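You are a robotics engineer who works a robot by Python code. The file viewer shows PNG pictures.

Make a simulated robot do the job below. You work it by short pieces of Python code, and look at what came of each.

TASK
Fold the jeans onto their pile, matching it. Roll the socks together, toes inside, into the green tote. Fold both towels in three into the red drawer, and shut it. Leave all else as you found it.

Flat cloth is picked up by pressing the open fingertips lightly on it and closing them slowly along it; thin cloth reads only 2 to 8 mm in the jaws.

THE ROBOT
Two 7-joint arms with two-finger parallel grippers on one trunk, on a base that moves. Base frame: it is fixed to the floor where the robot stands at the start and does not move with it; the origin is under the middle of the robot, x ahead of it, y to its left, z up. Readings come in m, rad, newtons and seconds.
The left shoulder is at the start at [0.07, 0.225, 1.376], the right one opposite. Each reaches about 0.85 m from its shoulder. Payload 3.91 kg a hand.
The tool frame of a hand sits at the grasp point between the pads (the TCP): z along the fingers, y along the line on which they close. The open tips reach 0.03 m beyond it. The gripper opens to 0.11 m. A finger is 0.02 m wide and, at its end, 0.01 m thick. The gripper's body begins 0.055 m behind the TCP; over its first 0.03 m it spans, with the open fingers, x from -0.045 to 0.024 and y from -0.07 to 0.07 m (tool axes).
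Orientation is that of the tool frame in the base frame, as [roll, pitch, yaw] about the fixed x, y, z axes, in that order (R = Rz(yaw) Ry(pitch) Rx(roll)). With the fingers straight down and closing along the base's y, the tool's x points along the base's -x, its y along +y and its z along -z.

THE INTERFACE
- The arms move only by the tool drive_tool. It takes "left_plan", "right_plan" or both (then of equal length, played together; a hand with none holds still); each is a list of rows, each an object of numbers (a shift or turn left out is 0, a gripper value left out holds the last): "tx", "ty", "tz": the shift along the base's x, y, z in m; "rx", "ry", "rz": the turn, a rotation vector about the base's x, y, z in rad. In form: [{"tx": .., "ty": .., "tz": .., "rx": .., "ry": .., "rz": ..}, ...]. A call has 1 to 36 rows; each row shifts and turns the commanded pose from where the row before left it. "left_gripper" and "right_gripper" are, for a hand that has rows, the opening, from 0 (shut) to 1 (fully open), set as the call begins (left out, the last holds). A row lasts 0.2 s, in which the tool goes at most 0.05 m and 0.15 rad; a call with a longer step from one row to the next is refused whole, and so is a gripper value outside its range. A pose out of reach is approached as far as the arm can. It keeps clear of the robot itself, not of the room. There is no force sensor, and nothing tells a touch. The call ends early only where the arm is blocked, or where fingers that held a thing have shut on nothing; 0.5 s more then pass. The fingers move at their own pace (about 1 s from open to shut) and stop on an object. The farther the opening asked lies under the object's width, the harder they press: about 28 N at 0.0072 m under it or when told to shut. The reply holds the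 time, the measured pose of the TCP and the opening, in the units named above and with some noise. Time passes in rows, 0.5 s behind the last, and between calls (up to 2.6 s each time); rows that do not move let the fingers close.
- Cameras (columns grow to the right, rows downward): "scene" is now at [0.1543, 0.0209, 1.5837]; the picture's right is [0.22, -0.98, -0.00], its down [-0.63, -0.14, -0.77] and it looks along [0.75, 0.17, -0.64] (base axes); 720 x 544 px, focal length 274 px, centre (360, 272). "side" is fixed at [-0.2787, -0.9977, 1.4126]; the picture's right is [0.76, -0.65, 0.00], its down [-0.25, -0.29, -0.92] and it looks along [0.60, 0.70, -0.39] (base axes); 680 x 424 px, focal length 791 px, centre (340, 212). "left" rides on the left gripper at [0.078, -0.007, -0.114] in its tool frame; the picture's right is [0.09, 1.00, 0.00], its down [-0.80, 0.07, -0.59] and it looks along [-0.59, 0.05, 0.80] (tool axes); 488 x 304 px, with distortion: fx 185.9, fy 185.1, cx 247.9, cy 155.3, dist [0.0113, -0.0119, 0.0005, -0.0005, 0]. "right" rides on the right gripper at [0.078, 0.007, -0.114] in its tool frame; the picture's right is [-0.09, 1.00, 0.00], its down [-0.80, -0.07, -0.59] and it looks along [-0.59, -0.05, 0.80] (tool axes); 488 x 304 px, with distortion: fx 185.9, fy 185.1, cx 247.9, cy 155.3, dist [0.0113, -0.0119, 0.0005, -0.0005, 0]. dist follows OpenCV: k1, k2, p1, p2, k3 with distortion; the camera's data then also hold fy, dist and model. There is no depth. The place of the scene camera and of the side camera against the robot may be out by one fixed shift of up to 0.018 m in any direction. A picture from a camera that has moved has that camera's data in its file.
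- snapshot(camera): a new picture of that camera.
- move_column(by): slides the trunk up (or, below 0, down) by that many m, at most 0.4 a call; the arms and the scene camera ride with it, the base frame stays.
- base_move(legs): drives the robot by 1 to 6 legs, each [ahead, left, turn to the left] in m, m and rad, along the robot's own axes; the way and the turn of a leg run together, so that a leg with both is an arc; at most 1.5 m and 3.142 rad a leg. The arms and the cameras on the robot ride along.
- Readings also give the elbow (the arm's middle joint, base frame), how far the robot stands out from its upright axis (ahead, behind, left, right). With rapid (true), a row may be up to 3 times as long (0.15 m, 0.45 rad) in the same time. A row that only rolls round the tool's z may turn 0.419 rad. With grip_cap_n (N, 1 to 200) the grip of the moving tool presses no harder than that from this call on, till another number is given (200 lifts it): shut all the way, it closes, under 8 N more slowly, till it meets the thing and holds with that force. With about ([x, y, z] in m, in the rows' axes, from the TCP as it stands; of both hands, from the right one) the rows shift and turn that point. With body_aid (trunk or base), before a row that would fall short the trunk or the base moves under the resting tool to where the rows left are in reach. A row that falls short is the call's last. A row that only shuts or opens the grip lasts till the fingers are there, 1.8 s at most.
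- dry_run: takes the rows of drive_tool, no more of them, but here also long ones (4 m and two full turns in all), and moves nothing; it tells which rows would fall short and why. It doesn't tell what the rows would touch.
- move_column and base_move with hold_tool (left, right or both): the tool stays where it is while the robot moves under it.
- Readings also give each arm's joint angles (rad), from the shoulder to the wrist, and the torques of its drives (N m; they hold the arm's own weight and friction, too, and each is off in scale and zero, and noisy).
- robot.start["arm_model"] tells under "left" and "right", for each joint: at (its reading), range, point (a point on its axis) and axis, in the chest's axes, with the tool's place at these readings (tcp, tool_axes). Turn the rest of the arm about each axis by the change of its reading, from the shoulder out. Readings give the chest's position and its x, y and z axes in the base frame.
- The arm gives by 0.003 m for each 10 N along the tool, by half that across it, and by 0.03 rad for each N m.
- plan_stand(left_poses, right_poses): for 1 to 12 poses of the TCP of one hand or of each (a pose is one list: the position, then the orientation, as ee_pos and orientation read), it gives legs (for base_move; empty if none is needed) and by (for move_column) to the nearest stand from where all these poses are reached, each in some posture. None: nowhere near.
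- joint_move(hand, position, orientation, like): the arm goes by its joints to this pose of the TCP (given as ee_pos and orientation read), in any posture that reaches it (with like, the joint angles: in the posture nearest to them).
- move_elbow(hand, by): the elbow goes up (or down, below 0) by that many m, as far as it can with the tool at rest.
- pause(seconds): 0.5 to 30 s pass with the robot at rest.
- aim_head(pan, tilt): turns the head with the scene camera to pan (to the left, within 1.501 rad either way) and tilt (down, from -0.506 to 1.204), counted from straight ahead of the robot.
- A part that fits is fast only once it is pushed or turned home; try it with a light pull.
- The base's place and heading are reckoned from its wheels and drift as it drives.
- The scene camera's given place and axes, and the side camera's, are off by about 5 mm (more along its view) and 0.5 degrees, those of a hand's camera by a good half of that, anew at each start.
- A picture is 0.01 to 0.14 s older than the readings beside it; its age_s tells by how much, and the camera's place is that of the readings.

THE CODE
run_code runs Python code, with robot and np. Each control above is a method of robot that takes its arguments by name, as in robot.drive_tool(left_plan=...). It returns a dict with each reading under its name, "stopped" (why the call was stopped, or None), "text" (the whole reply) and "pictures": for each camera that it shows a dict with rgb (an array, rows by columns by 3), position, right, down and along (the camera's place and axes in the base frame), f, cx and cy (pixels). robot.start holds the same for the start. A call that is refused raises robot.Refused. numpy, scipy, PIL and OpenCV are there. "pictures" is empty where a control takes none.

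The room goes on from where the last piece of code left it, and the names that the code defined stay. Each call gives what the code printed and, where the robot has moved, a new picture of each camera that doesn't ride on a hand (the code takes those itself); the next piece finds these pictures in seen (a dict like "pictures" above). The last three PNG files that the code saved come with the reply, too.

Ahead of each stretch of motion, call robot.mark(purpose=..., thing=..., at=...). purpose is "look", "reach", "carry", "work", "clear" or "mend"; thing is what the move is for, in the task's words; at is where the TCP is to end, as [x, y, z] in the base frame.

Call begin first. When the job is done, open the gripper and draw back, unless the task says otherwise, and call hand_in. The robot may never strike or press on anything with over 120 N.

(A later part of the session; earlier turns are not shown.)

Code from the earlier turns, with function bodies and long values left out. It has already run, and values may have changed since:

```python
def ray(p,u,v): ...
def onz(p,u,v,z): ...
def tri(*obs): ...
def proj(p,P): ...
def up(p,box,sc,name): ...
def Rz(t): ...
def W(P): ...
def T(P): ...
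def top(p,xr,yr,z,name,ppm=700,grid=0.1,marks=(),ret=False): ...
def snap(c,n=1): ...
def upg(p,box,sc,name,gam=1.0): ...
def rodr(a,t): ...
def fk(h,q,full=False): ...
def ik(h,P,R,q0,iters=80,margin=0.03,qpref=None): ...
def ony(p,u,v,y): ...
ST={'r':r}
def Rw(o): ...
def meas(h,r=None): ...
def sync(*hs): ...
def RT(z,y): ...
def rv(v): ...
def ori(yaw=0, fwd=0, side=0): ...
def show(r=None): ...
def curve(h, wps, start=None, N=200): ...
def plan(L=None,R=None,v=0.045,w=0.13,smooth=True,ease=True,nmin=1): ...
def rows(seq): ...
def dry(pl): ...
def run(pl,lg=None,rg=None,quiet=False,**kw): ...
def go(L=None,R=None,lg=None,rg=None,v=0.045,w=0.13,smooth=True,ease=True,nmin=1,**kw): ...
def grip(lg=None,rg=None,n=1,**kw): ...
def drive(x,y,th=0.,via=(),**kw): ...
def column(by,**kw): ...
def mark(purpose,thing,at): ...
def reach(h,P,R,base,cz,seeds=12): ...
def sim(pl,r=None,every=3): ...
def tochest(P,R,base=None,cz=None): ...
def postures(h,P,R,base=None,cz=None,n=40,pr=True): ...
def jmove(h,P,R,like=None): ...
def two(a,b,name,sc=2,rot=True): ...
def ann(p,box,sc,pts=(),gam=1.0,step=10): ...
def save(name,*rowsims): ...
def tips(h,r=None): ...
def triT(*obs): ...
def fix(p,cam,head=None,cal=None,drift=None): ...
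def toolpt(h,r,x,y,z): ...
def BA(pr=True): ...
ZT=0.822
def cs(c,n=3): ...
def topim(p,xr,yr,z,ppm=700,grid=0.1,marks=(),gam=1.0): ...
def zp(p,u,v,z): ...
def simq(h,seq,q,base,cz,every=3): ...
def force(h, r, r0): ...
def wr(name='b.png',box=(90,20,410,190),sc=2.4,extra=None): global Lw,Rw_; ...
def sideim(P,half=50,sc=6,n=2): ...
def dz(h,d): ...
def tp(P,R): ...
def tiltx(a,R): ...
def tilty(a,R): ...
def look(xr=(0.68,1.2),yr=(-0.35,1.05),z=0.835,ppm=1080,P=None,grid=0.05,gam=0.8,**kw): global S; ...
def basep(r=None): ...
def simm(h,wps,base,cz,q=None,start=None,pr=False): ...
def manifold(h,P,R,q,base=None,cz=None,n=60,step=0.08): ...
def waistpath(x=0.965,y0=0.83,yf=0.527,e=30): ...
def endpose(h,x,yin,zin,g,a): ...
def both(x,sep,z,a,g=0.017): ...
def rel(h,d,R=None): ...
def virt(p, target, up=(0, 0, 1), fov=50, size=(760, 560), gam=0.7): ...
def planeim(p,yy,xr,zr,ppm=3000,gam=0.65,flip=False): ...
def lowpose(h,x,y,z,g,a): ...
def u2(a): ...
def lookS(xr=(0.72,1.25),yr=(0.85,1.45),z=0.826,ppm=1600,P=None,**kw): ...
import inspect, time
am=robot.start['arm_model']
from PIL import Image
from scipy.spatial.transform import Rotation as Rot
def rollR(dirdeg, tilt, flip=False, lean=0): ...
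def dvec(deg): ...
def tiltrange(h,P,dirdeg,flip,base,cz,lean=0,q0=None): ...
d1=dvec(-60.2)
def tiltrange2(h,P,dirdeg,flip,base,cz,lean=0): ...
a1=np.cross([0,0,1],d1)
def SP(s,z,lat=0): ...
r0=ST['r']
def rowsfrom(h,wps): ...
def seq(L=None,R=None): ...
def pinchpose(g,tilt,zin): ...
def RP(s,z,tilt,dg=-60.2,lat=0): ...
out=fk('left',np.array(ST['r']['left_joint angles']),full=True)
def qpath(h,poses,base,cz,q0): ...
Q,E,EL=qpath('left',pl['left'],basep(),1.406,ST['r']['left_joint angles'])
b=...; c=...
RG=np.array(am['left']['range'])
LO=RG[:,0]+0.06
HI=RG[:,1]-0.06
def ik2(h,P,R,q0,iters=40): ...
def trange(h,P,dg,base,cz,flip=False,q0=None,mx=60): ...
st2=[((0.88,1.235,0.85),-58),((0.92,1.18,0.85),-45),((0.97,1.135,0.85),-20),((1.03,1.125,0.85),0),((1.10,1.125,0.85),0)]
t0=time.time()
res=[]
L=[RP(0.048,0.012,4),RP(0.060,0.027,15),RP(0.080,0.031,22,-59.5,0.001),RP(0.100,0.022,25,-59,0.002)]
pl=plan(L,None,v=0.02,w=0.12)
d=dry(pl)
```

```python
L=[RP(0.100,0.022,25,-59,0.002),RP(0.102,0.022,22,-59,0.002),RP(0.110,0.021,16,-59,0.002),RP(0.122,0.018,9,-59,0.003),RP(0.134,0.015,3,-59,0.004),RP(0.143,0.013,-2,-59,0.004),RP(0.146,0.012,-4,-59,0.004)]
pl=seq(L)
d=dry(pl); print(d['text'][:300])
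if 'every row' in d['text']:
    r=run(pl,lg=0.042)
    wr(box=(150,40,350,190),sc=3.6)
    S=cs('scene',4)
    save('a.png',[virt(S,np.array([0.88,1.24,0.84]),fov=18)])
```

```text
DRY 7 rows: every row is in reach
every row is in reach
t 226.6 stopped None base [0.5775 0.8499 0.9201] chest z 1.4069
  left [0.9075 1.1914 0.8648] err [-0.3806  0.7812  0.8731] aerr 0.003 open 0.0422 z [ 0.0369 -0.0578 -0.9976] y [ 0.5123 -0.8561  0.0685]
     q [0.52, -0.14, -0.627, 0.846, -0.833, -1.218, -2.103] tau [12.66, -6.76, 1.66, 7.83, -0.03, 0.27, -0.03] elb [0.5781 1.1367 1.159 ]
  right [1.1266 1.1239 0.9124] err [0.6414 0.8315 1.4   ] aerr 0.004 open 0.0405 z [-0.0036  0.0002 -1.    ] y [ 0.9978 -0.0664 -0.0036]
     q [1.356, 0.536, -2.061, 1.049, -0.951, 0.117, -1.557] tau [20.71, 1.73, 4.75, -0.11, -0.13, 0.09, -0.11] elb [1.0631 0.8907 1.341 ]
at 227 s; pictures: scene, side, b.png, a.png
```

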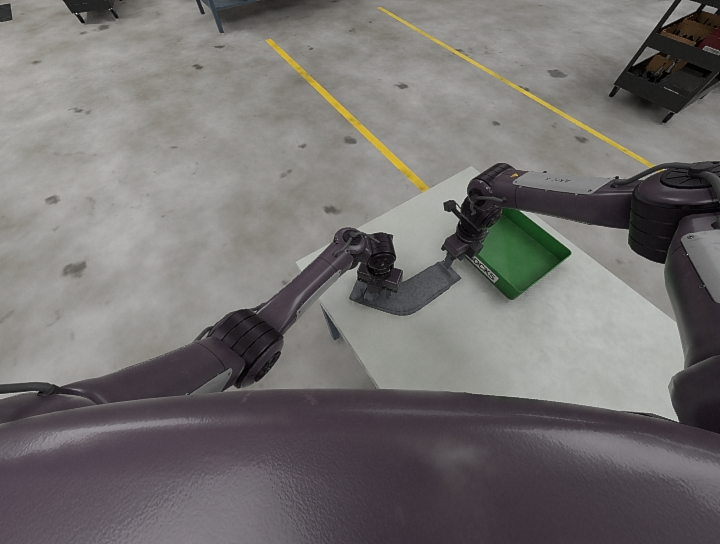

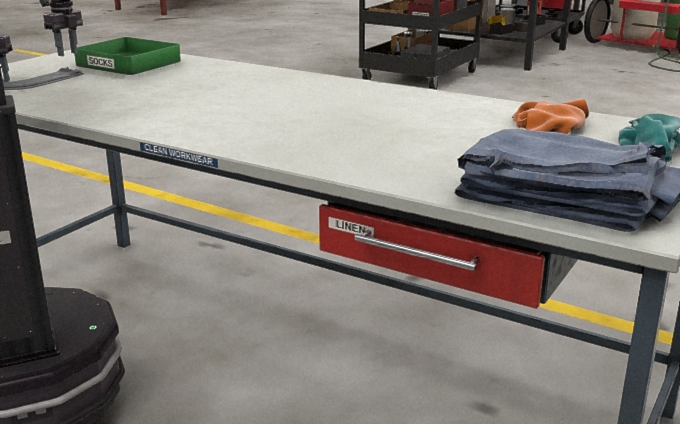

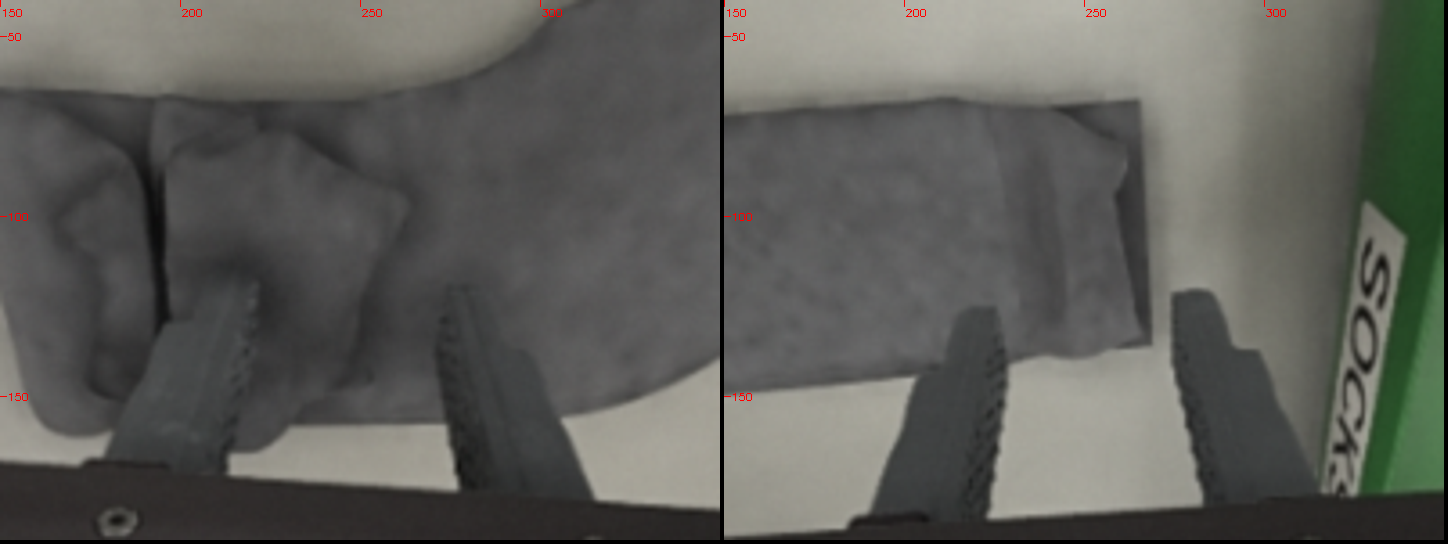

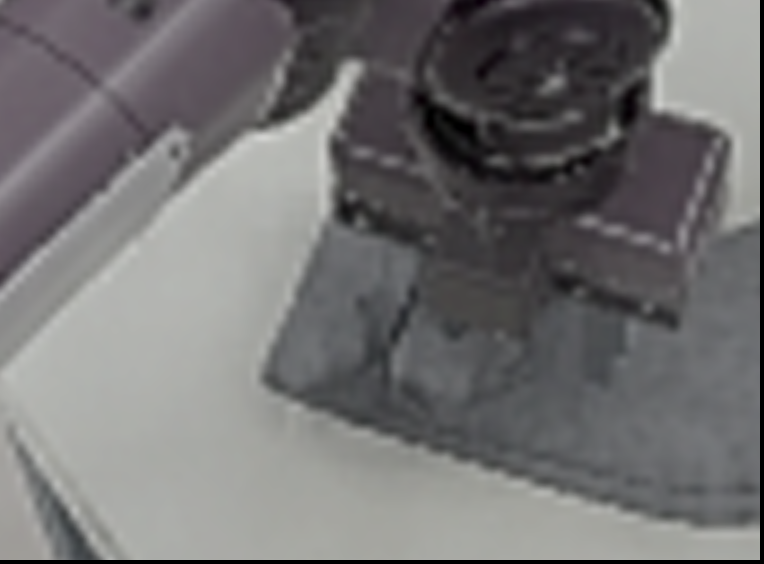

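```python
Lw=cs('left',6); Rw_=cs('right',6); S=cs('scene',8); Sd=cs('side',6)
def enh(im,lo=None,hi=None):
    a=np.array(im).astype(float); lo=40 if lo is None else lo; hi=140 if hi is None else hi
    return Image.fromarray((np.clip((a-lo)/(hi-lo),0,1)*255).astype(np.uint8))
a=ann(Lw,(120,40,300,190),5)
save('a.png',[enh(a,30,130)])
b=virt(S,np.array([0.875,1.245,0.84]),fov=14,gam=1.0)
c=virt(Rw_,np.array([0.885,1.23,0.84]),fov=35,gam=1.0)
save('b.png',[enh(b,30,150),enh(c,30,150)])
for u,v in [(155,110),(192,110),(196,110),(254,115),(262,97),(165,100)]:
    print((u,v),[round(float((zp(Lw,u,v,z)-SP(0,0))@d1),3) for z in (0.825,0.835,0.845)])
```

```text
Traceback (most recent call last):
  File "code97", line 6, in <module>
    save('a.png',[enh(a,30,130)])
    ~~~~^^^^^^^^^^^^^^^^^^^^^^^^^
  File "code13", line 17, in save
    H=max(i.shape[0] for i in row);rs.append(np.hstack([np.pad(i,((0,H-i.shape[0]),(0,4),(0,0))) for i in row]))
  File "code13", line 17, in <genexpr>
    H=max(i.shape[0] for i in row);rs.append(np.hstack([np.pad(i,((0,H-i.shape[0]),(0,4),(0,0))) for i in row]))
          ^^^^^^^
AttributeError: 'Image' object has no attribute 'shape'. Did you mean: 'save'?
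at 227 s; pictures: none, as the robot has not moved
```

```python
def enh(im,lo=40,hi=140):
    a=np.array(im).astype(float)
    return (np.clip((a-lo)/(hi-lo),0,1)*255).astype(np.uint8)
a=ann(Lw,(120,40,300,190),5)
save('a.png',[enh(a,30,130)])
b=virt(S,np.array([0.875,1.245,0.84]),fov=14,gam=1.0)
c=virt(Rw_,np.array([0.885,1.23,0.84]),fov=35,gam=1.0)
save('b.png',[enh(b,30,150),enh(c,30,150)])
for u,v in [(155,110),(192,110),(196,110),(254,115),(262,97),(165,100)]:
    print((u,v),[round(float((zp(Lw,u,v,z)-SP(0,0))@d1),3) for z in (0.825,0.835,0.845)])
```

```text
(155, 110) [0.07, 0.074, 0.078]
(192, 110) [0.1, 0.102, 0.104]
(196, 110) [0.103, 0.105, 0.107]
(254, 115) [0.152, 0.15, 0.149]
(262, 97) [0.156, 0.155, 0.153]
(165, 100) [0.079, 0.083, 0.086]
at 227 s; pictures: a.png, b.png
```

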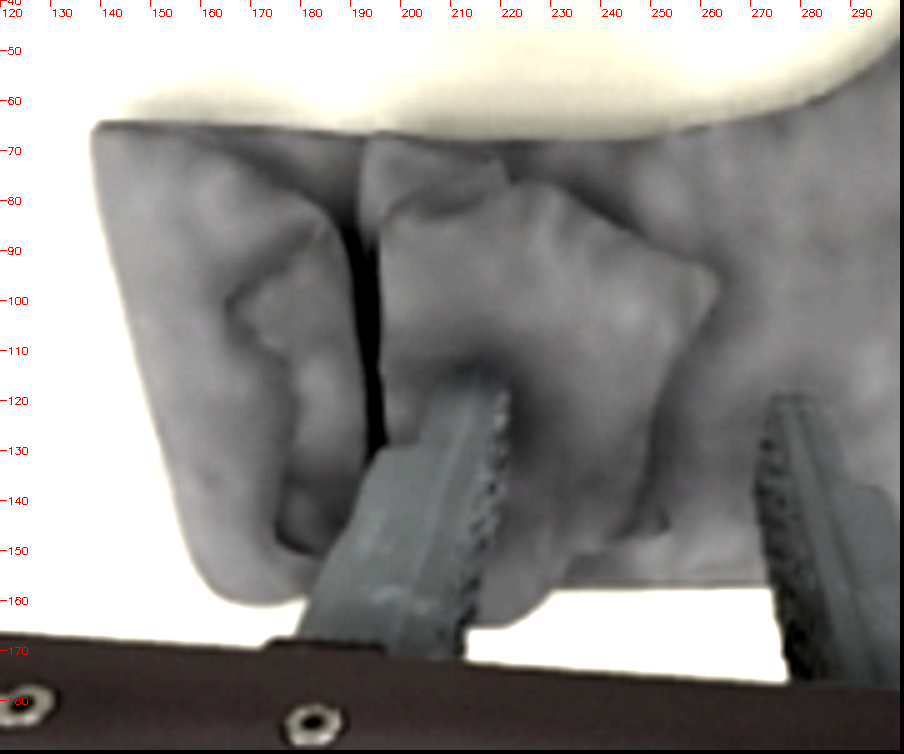

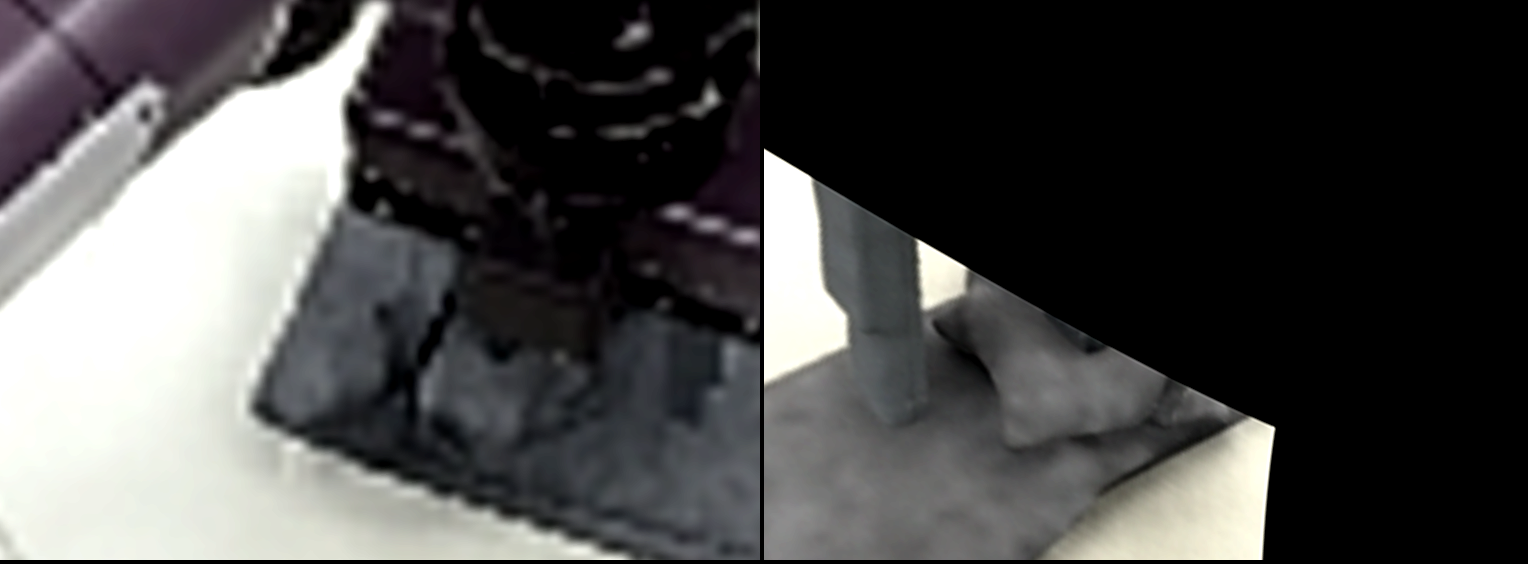

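```python
def fpose(sF,zF,g,tilt,dg=-59,lat=0.002):
    # pose from the FRONT pad's tip edge
    R=rollR(dg,tilt); y=R[:,1]*np.sign(R[:,1]@dvec(dg))
    return tp(SP(sF,zF,lat)-y*g/2,R)
mark('work','socks (roll: turn the toe fold over)',SP(0.07,0.035))
L=[RP(0.144,0.032,-5,-59,0.004),RP(0.11,0.040,-7,-59,0.003),fpose(0.092,0.028,0.042,-8),fpose(0.090,0.004,0.042,-8)]
r=go(L,None,v=0.025)
print(force('left',r,r0),np.round(tips('left'),4))
wr(box=(150,40,350,190),sc=3.6)
```

```text
t 228.3 stopped None base [0.5769 0.8498 0.9201] chest z 1.4069
  left [0.866  1.2594 0.8538] err [-0.5521  1.5119  1.0146] aerr 0.010 open 0.0422 z [ 0.0694 -0.1102 -0.9915] y [ 0.5089 -0.8509  0.1302]
     q [0.543, -0.026, -0.496, 0.812, -0.939, -1.122, -2.187] tau [13.86, -4.47, 1.26, 6.53, 0.03, 0.4, -0.12] elb [0.5547 1.1652 1.16  ]
  right [1.1266 1.1236 0.9125] err [0.6449 0.5153 1.5   ] aerr 0.005 open 0.0405 z [-0.0035  0.0022 -1.    ] y [ 0.9978 -0.0664 -0.0036]
     q [1.356, 0.538, -2.061, 1.049, -0.951, 0.119, -1.559] tau [20.13, 1.97, 4.6, -0.17, -0.12, 0.15, -0.13] elb [1.0631 0.8907 1.341 ]
[ 10.1135  12.6526 -19.0092] [[0.8487 1.2689 0.8213]
 [0.8702 1.233  0.8268]
 [0.8659 1.2792 0.8213]
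 [0.8874 1.2433 0.8268]]
at 228 s; pictures: scene, side, b.png
```

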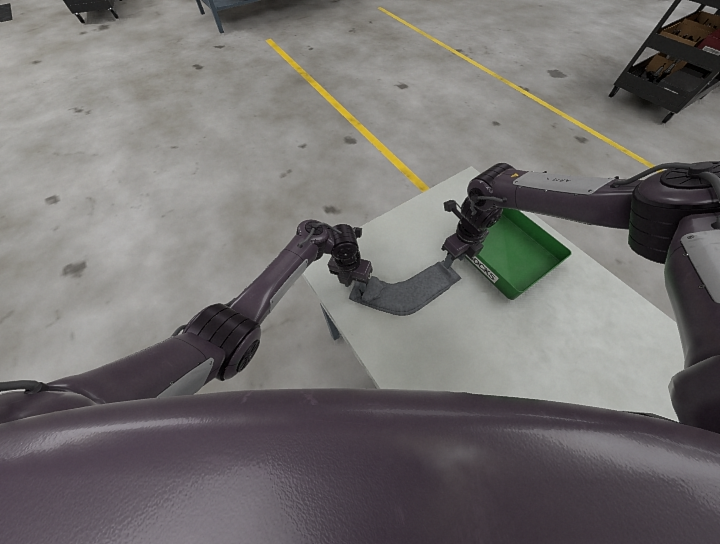

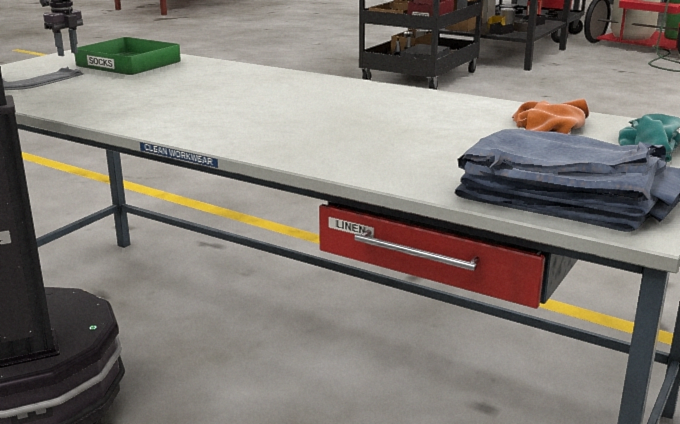

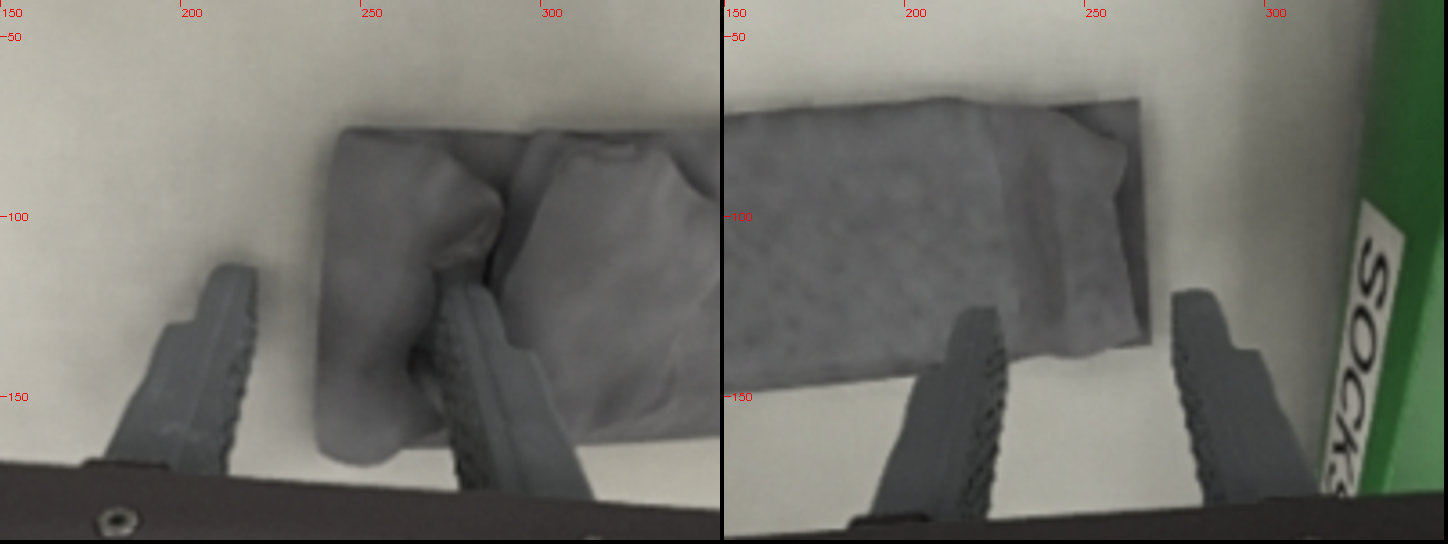

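```python
L=[fpose(0.090,0.004,0.042,-8),fpose(0.090,0.004,0.034,-8),fpose(0.090,0.004,0.024,-8),fpose(0.090,0.0045,0.014,-8),fpose(0.090,0.005,0.008,-8),fpose(0.090,0.0055,0.006,-8)]
r=run(seq(L),lg=0.0,grip_cap_n=14)
a0=ann(cs('left',2),(170,50,330,180),4)
if 0.001<r['left_opening']<0.014:
    L=[RP(0.088,0.016,0,-59,0.002),RP(0.100,0.032,10,-58,0.002),RP(0.122,0.040,16,-57,0.003),RP(0.142,0.030,18,-56,0.004)]
    pl=plan(L,None,v=0.02,w=0.12); d=dry(pl)
    if 'every row' in d['text']: r=run(pl)
a1_=ann(cs('left',3),(170,50,330,180),4)
S=cs('scene',4)
save('a.png',[enh(a0,30,150),enh(a1_,30,150)],[enh(virt(S,np.array([0.89,1.22,0.84]),fov=16,gam=1.0),30,160)])
```

```text
t 232.0 stopped None base [0.5771 0.8501 0.92  ] chest z 1.4061
  left [0.8751 1.2441 0.8571] err [-0.5805  1.4598  0.3095] aerr 0.006 open 0.0042 z [ 0.0663 -0.119  -0.9907] y [ 0.5076 -0.8508  0.1362]
     q [0.525, -0.059, -0.482, 0.831, -0.925, -1.162, -2.19] tau [14.01, -5.02, 1.46, 7.12, 0.09, 0.12, -0.05] elb [0.5592 1.1564 1.156 ]
  right [1.1269 1.124  0.9125] err [0.8624 0.8656 1.5   ] aerr 0.004 open 0.0405 z [-0.0036  0.0002 -1.    ] y [ 0.9978 -0.0664 -0.0036]
     q [1.358, 0.538, -2.061, 1.051, -0.953, 0.119, -1.559] tau [20.34, 1.66, 4.81, -0.4, -0.12, 0.16, -0.12] elb [1.0628 0.8897 1.341 ]
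DRY 8 rows: left hand would fall short: row 7, 8 (row 7: the arm would meet the robot's body; short by 0.012 m and 0.017 rad; the last pose is in reach with the trunk moved by -0.15 m; with body_aid the robot looks for a place from which the rows are in reach)
at 232 s; pictures: scene, side, a.png
```

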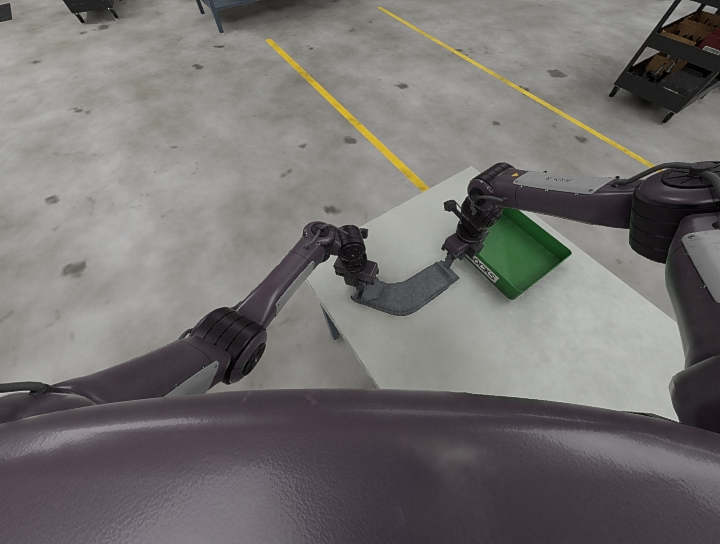

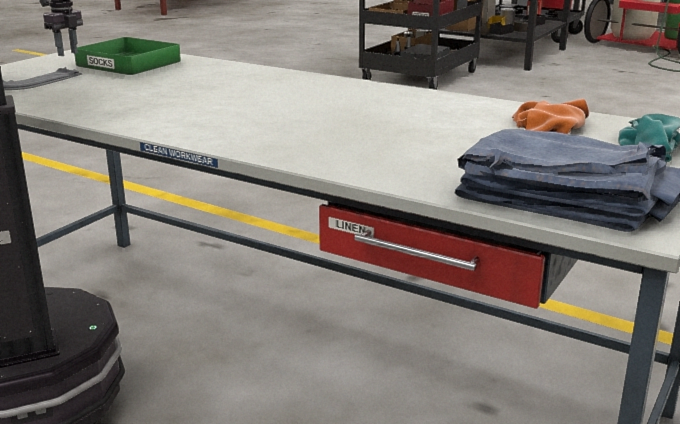

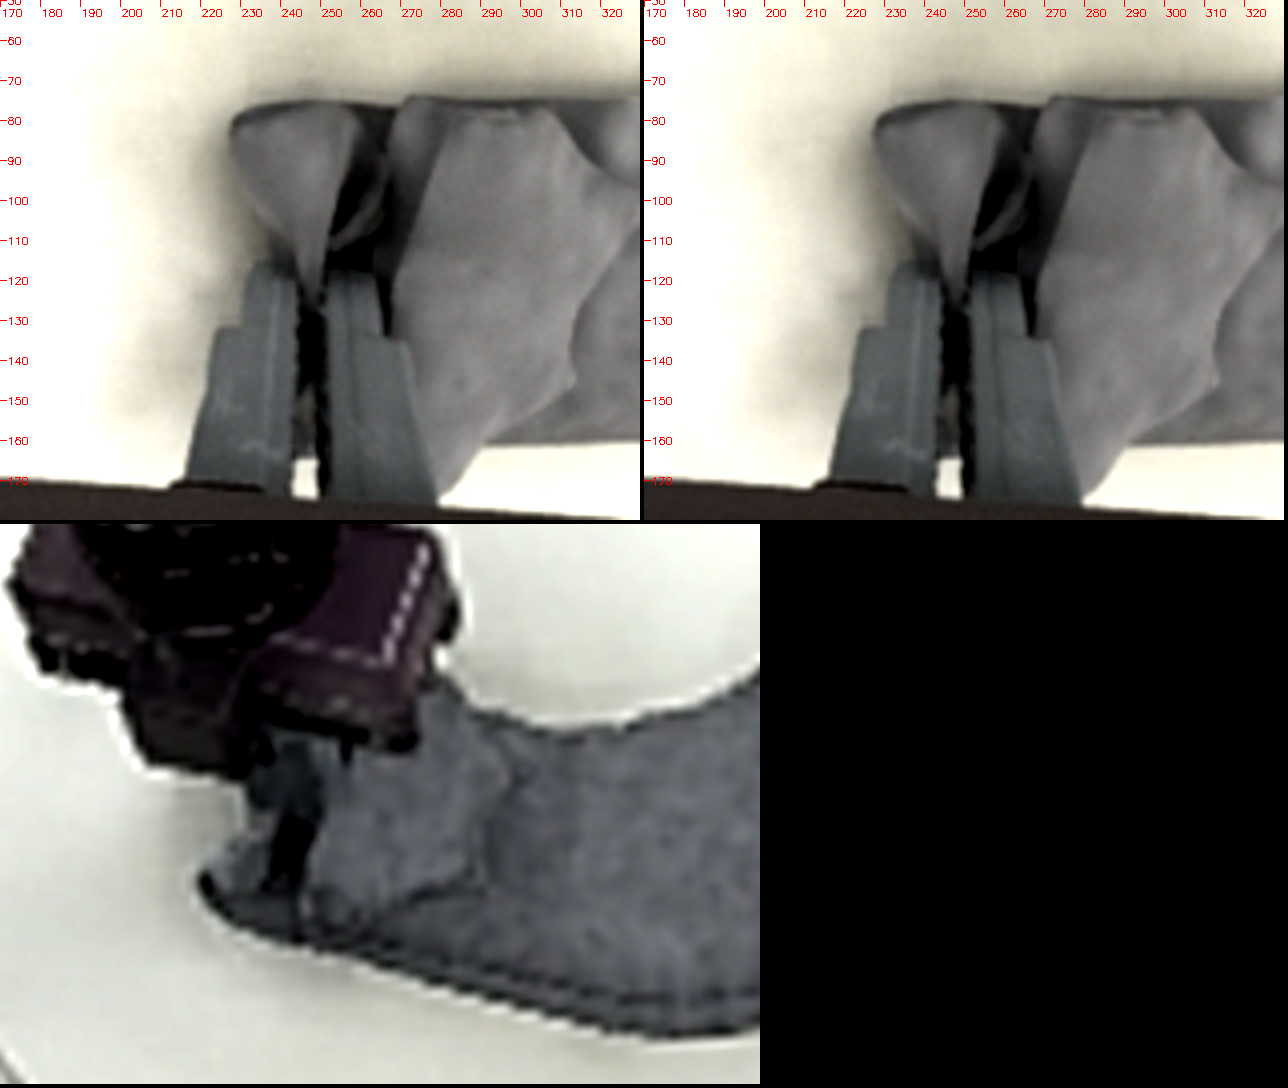

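```python
for tl in (12,9,6,3,0):
    L=[RP(0.088,0.016,-2,-59,0.002),RP(0.100,0.032,tl*0.6,-58,0.002),RP(0.124,0.040,tl,-57,0.003),RP(0.148,0.028,tl,-56,0.004)]
    pl=plan(L,None,v=0.02,w=0.12); d=dry(pl)
    if 'every row' in d['text']: r=run(pl); break
print(tl)
def peek(h='left',P=(0.89,1.22,0.84),box=(150,40,350,190),fov=16):
    global Lw,Rw_,S
    w=cs(h,4); S=cs('scene',5)
    if h=='left': Lw=w
    else: Rw_=w
    save('a.png',[enh(ann(w,box,3.8),25,150),enh(virt(S,np.array(P),fov=fov,gam=1.0),25,160)])
peek()
```

```text
DRY 6 rows: left hand would fall short: row 6 (row 6: the arm would meet the robot's body; short by 0.01 m and 0.0 rad; the last pose is in reach with the trunk moved by -0.15 m; with body_aid the robot looks for a place from which the rows are in reach)
DRY 6 rows: every row is in reach
t 234.0 stopped None base [0.5778 0.8496 0.9201] chest z 1.4065
  left [0.9123 1.185  0.8804] err [-0.2291  1.7088  0.7693] aerr 0.006 open 0.0042 z [-0.0901  0.1345 -0.9868] y [ 0.5493 -0.8198 -0.1619]
     q [0.593, -0.19, -0.808, 0.81, -0.819, -1.363, -1.899] tau [12.93, -7.22, 2.41, 7.78, 0.09, 0.03, -0.08] elb [0.6002 1.137  1.172 ]
  right [1.1268 1.124  0.9123] err [0.7672 0.8961 1.3   ] aerr 0.004 open 0.0405 z [-0.0036  0.0002 -1.    ] y [ 0.9978 -0.0664 -0.0036]
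     q [1.356, 0.536, -2.061, 1.049, -0.953, 0.117, -1.557] tau [20.48, 1.51, 4.76, -0.29, -0.15, 0.07, -0.12] elb [1.0622 0.891  1.341 ]
9
at 235 s; pictures: scene, side, a.png
```

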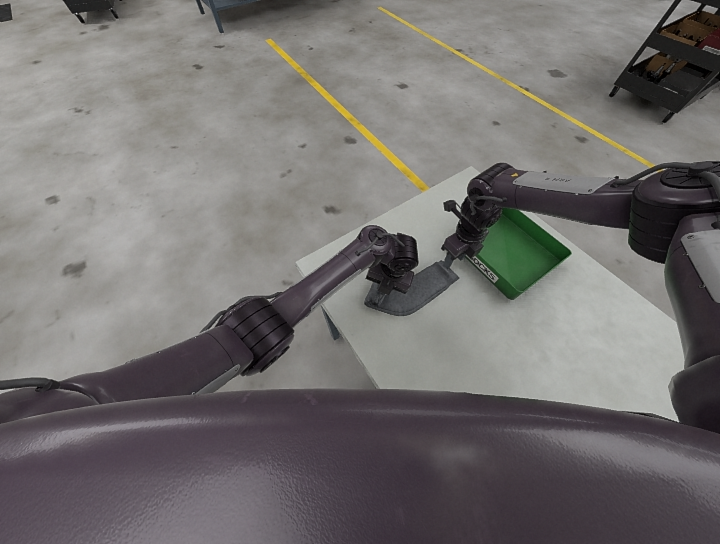

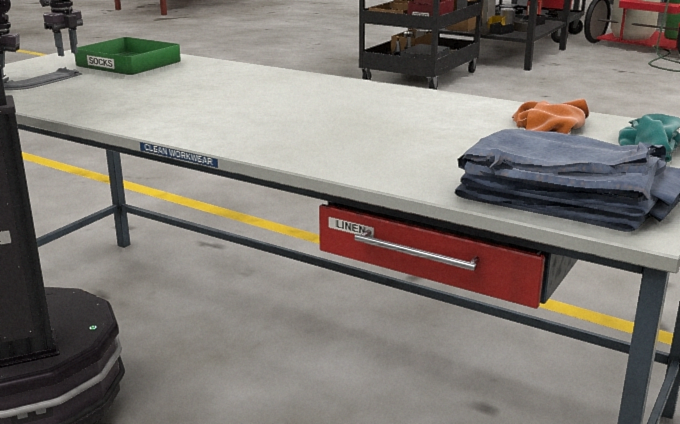

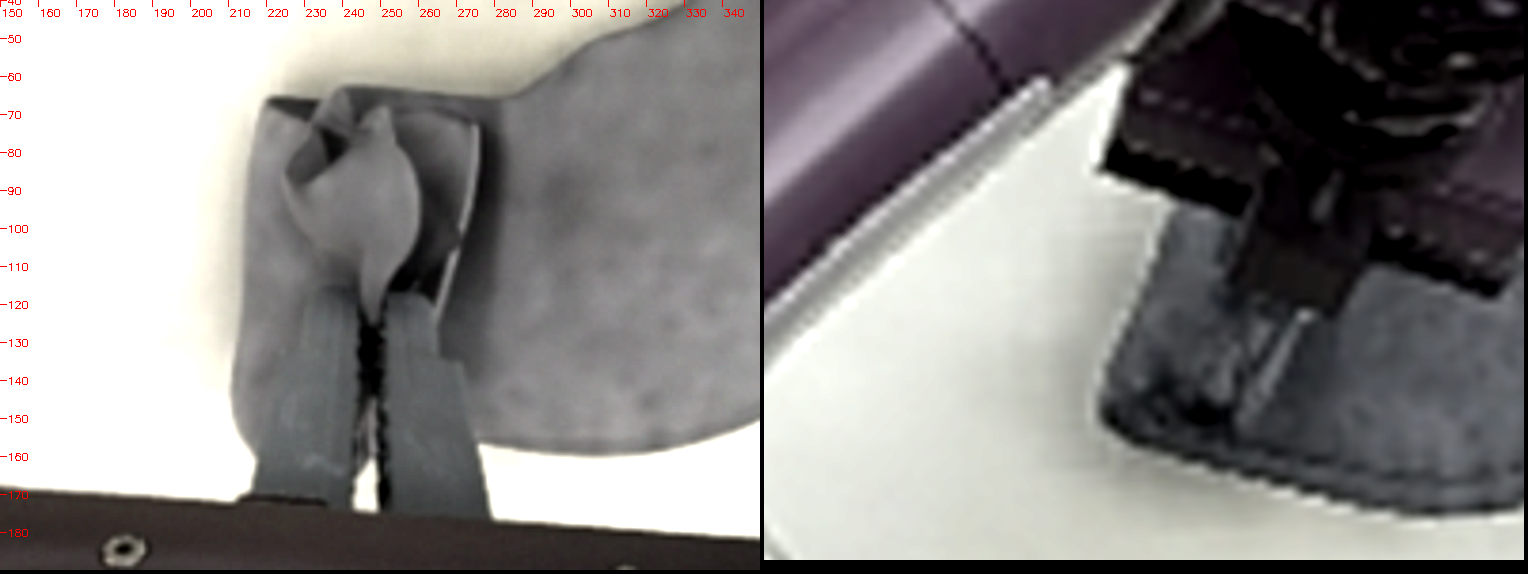

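```python
def rpose(sR,zR,g,tilt,dg=-56,lat=0.004):
    R=rollR(dg,tilt); y=R[:,1]*np.sign(R[:,1]@dvec(dg))
    return tp(SP(sR,zR,lat)+y*g/2,R)
L=[rpose(0.147,0.026,0.005,6),rpose(0.149,0.024,0.018,1),rpose(0.152,0.023,0.034,-5),rpose(0.158,0.022,0.045,-11),rpose(0.164,0.021,0.045,-16),rpose(0.164,0.034,0.045,-21),rpose(0.145,0.048,0.045,-27),rpose(0.118,0.048,0.045,-33),rpose(0.098,0.036,0.045,-38)]
pl=seq(L); d=dry(pl)
if 'every row' in d['text']: r=run(pl,lg=0.045)
peek(box=(170,40,370,190))
```

```text
DRY 9 rows: every row is in reach
t 239.9 stopped None base [0.5772 0.8498 0.92  ] chest z 1.4062
  left [0.8844 1.2324 0.8958] err [-0.289   1.2273  0.3073] aerr 0.004 open 0.0449 z [ 0.3445 -0.5087 -0.789 ] y [ 0.4384 -0.656   0.6144]
     q [0.616, -0.058, -0.133, 0.6, -1.314, -0.866, -2.143] tau [14.61, -3.47, 0.73, 6.65, -0.35, 0.51, -0.09] elb [0.5688 1.1796 1.174 ]
  right [1.1267 1.1234 0.9125] err [0.679  0.2943 1.5   ] aerr 0.005 open 0.0405 z [-0.0035  0.0022 -1.    ] y [ 0.9978 -0.0664 -0.0036]
     q [1.358, 0.539, -2.061, 1.054, -0.951, 0.117, -1.557] tau [20.53, 1.76, 4.7, -0.4, -0.14, 0.15, -0.11] elb [1.0628 0.8897 1.341 ]
at 240 s; pictures: scene, side, a.png
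```

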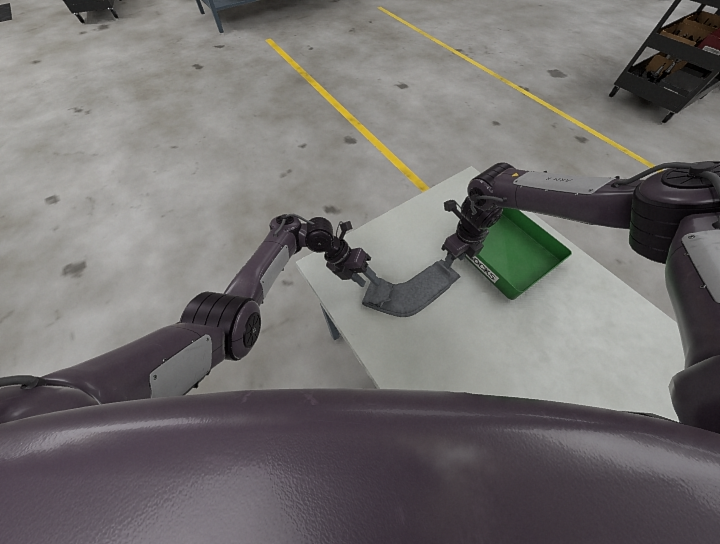

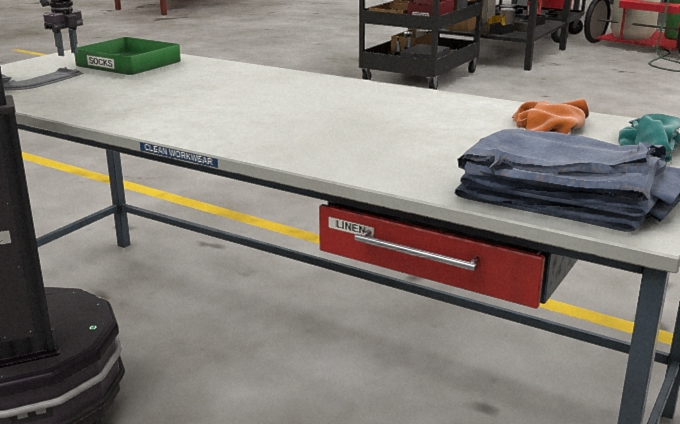

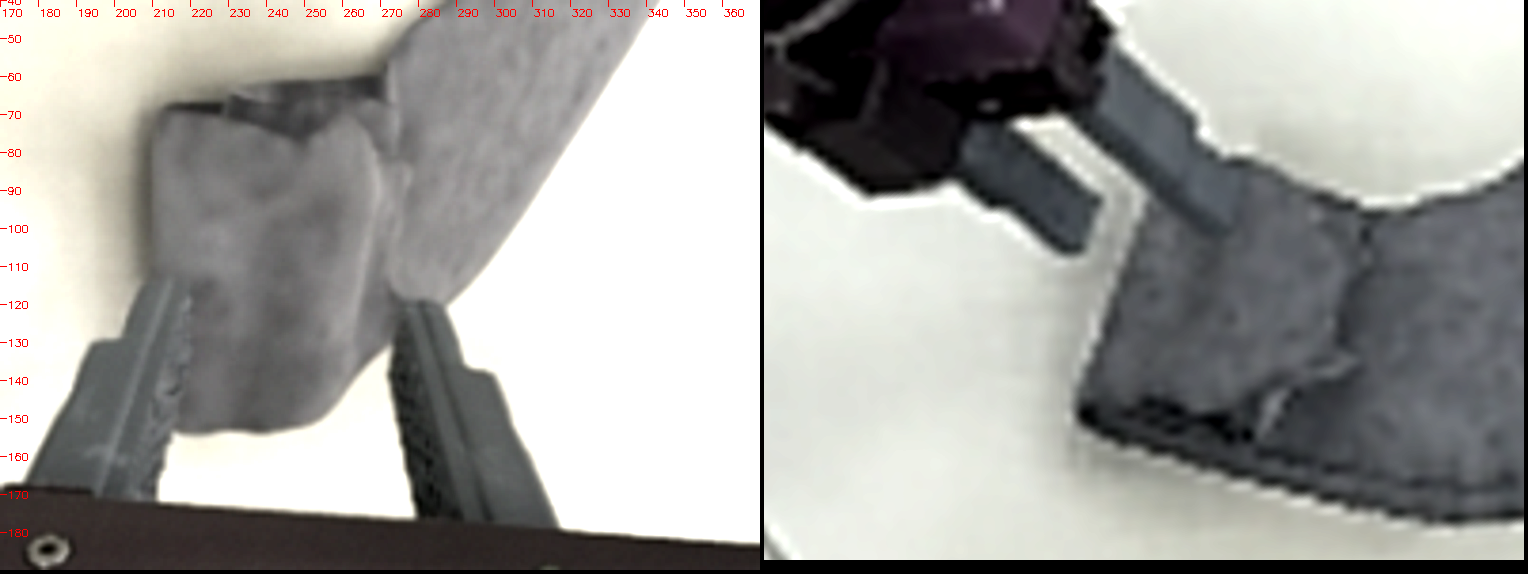

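```python
def sl(P): 
    v=np.array(P)-SP(0,0); return np.round([v@d1,v@a1,v[2]],3)
Rw_=cs('right',4); Sd=cs('side',4)
t1=topim(S,(0.80,1.18),(1.05,1.35),0.835,ppm=2400,grid=0.05)
t2=topim(Lw,(0.80,1.18),(1.05,1.35),0.835,ppm=2400,grid=0.05)
save('a.png',[enh(t1,20,170),enh(t2,20,170)])
save('b.png',[enh(ann(Rw_,(0,0,160,200),4),20,150), enh(ann(S,(345,265,425,325),10),20,160)])
for u,v in [(212,68),(210,110),(216,153),(271,60),(276,85),(262,70),(255,149)]:
    print((u,v),[sl(zp(Lw,u,v,z)) for z in (0.825,0.835,0.845)])
```

```text
(212, 68) [array([0.106, 0.041, 0.003]), array([0.101, 0.043, 0.013]), array([0.095, 0.045, 0.023])]
(210, 110) [array([0.106, 0.003, 0.003]), array([0.1  , 0.008, 0.013]), array([0.095, 0.012, 0.023])]
(216, 153) [array([ 0.115, -0.05 ,  0.003]), array([ 0.109, -0.042,  0.013]), array([ 0.103, -0.034,  0.023])]
(271, 60) [array([0.175, 0.05 , 0.003]), array([0.165, 0.052, 0.013]), array([0.155, 0.053, 0.023])]
(276, 85) [array([0.191, 0.024, 0.003]), array([0.18 , 0.027, 0.013]), array([0.169, 0.03 , 0.023])]
(262, 70) [array([0.165, 0.04 , 0.003]), array([0.156, 0.042, 0.013]), array([0.146, 0.044, 0.023])]
(255, 149) [array([ 0.177, -0.062,  0.003]), array([ 0.167, -0.053,  0.013]), array([ 0.157, -0.044,  0.023])]
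at 240 s; pictures: a.png, b.png
```

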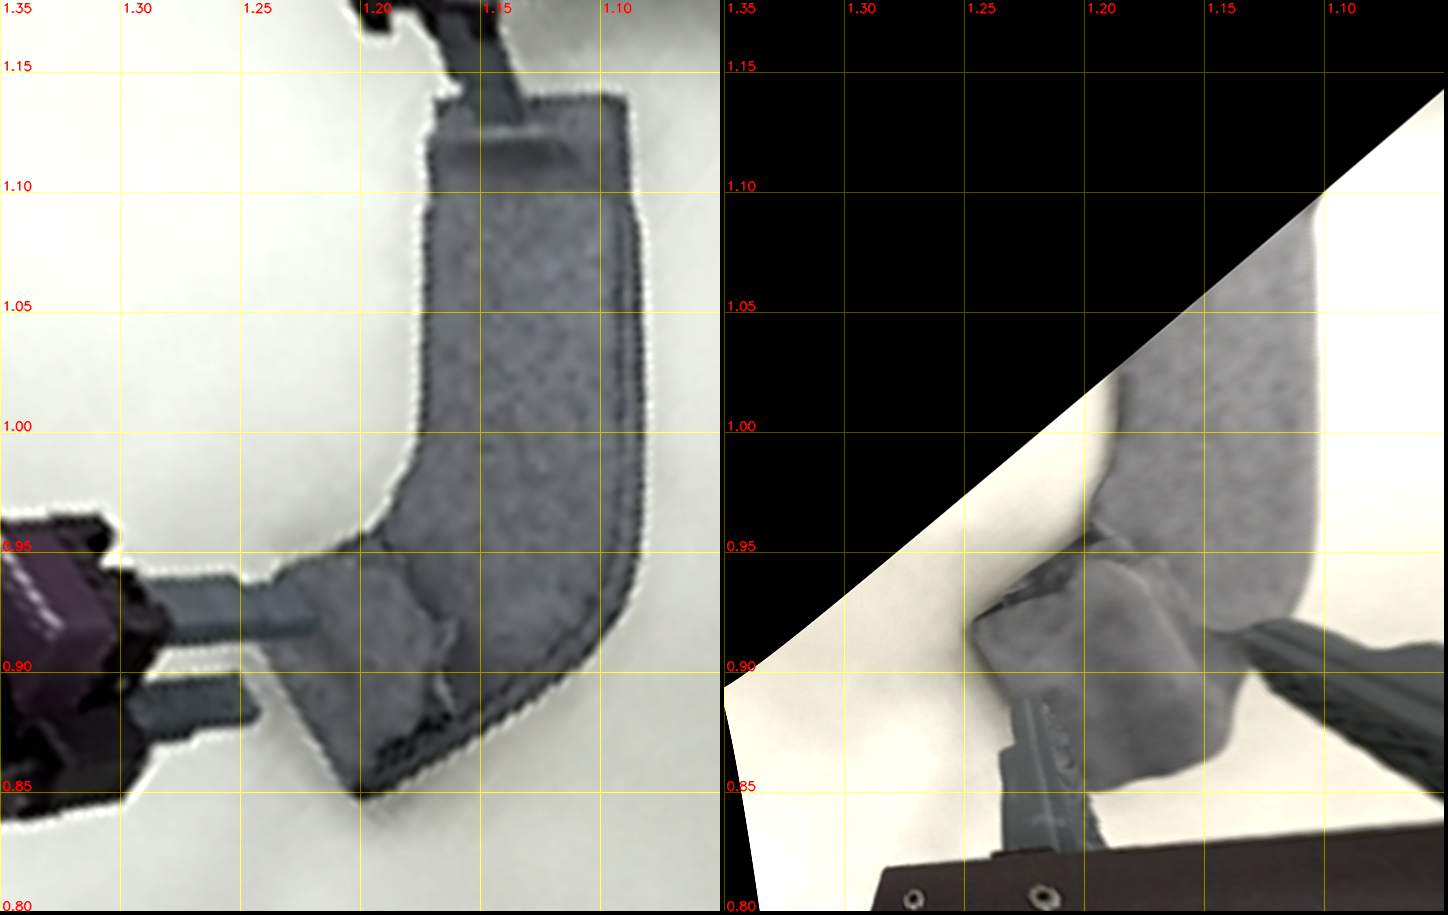

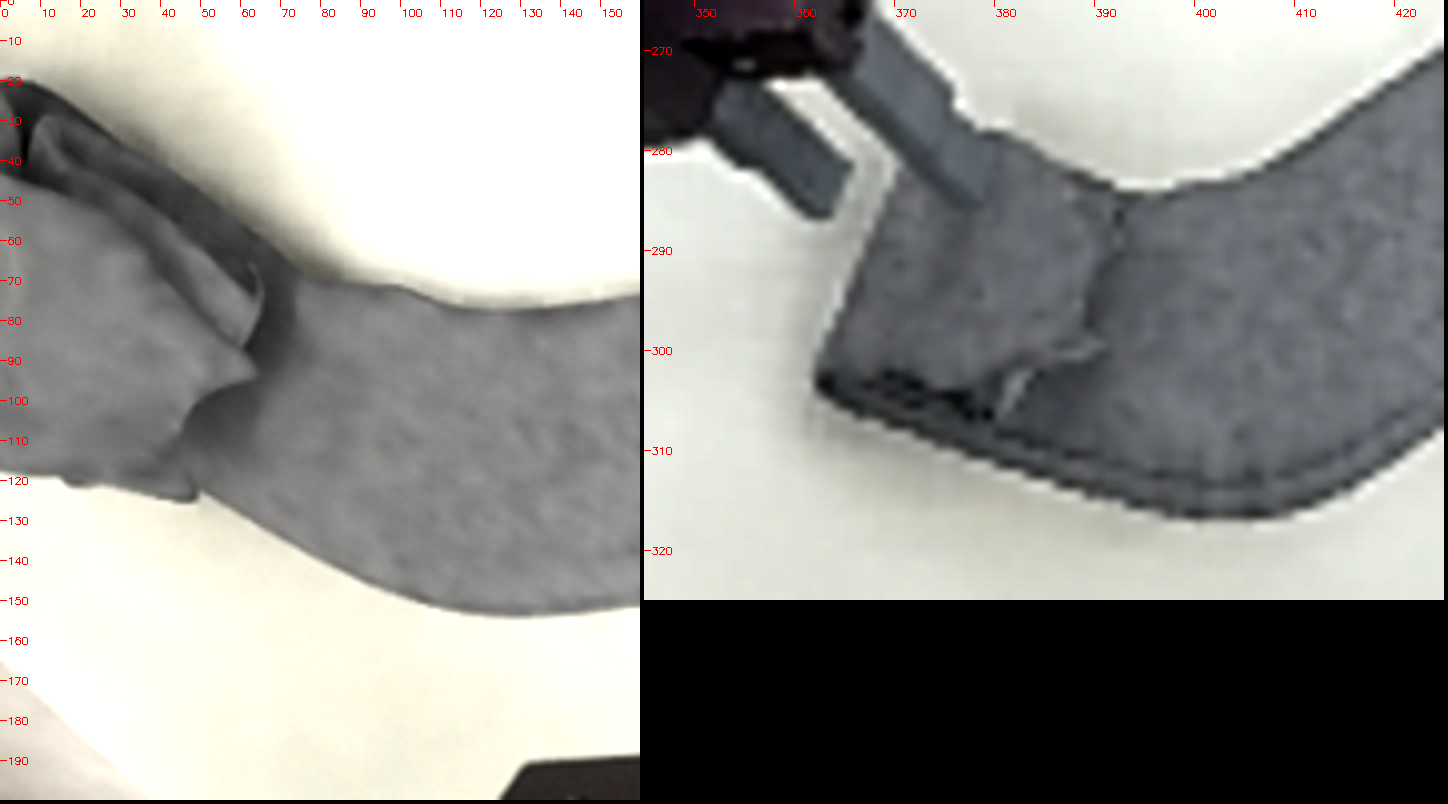

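```python
CLp=dict(P0=np.array([0.918,1.170]),h0=-57.0,s0=0.167,Rr=0.085,h1=0.0)
def CL(sg):
    P0,h0,s0,Rr,h1=CLp['P0'],np.radians(CLp['h0']),CLp['s0'],CLp['Rr'],np.radians(CLp['h1'])
    La=Rr*(h1-h0)
    if sg<=s0: return P0+(sg-s0)*np.array([np.cos(h0),np.sin(h0)]),np.degrees(h0)
    h=h0+min(sg-s0,La)/Rr
    P=P0+Rr*np.array([np.sin(h)-np.sin(h0),np.cos(h0)-np.cos(h)])
    return P+max(0,sg-s0-La)*np.array([np.cos(h),np.sin(h)]),np.degrees(h)
def cpose(sg,z,tilt,dg=None,lat=0.0,ds=0.0):
    # middle between the finger tips over the centre line at sg (plus ds along dg)
    P,h=CL(sg); dg=h if dg is None else dg
    d=dvec(dg); a=np.cross([0,0,1],d)
    return tp(np.array([P[0],P[1],ZT+z])+lat*a+ds*d,rollR(dg,tilt))
def two(sg,dg,rear,front,lat=0.0):
    # rear/front: (ds,z) of the two pad tips relative to the centre line point sg
    rear=np.array(rear);front=np.array(front); v=front-rear; c=(rear+front)/2
    return cpose(sg,c[1],-np.degrees(np.arctan2(v[1],v[0])),dg,lat,c[0]),np.linalg.norm(v)
mark('reach','socks (roll)',cpose(0.14,0.01,-10)[0])
Lp=[RP(0.07,0.075,-33,-57),RP(0.01,0.09,-28,-58),RP(-0.025,0.09,-25,-59),RP(-0.03,0.09,-25,-59)]
Rp=[cpose(0.34,0.07,0,-10),cpose(0.24,0.075,-3,-32),cpose(0.15,0.06,-8,-52),cpose(0.14,0.042,-10,-55)]
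pl=plan(Lp,Rp,v=0.035,w=0.13); d=dry(pl)
if 'every row' in d['text']: r=run(pl,rg=0.094)
peek('right',box=(150,40,350,190))
Lw=cs('left',3); save('b.png',[enh(ann(Lw,(150,20,350,170),3.8),20,170)])
```

```text
DRY 10 rows: every row is in reach
t 243.4 stopped None base [0.5757 0.8514 0.9201] chest z 1.406
  left [0.8111 1.3516 0.9394] err [-0.3623  1.0868  0.2108] aerr 0.004 open 0.0449 z [ 0.2145 -0.3602 -0.9079] y [ 0.4686 -0.7776  0.4192]
     q [0.637, -0.147, 0.504, 0.78, -1.323, -1.639, -2.48] tau [15.13, -1.92, -1.85, 6.52, -0.21, 0.4, -0.04] elb [0.5812 1.1725 1.177 ]
  right [0.9004 1.1974 0.894 ] err [0.0639 0.4951 0.4558] aerr 0.003 open 0.0944 z [ 0.1015 -0.141  -0.9848] y [ 0.5658 -0.806   0.1737]
     q [1.173, 0.047, -1.843, 0.963, -1.274, -0.225, -0.298] tau [19.6, -0.54, 4.82, 1.6, -0.5, 0.07, -0.15] elb [0.9586 0.9904 1.285 ]
at 243 s; pictures: scene, side, a.png, b.png
```

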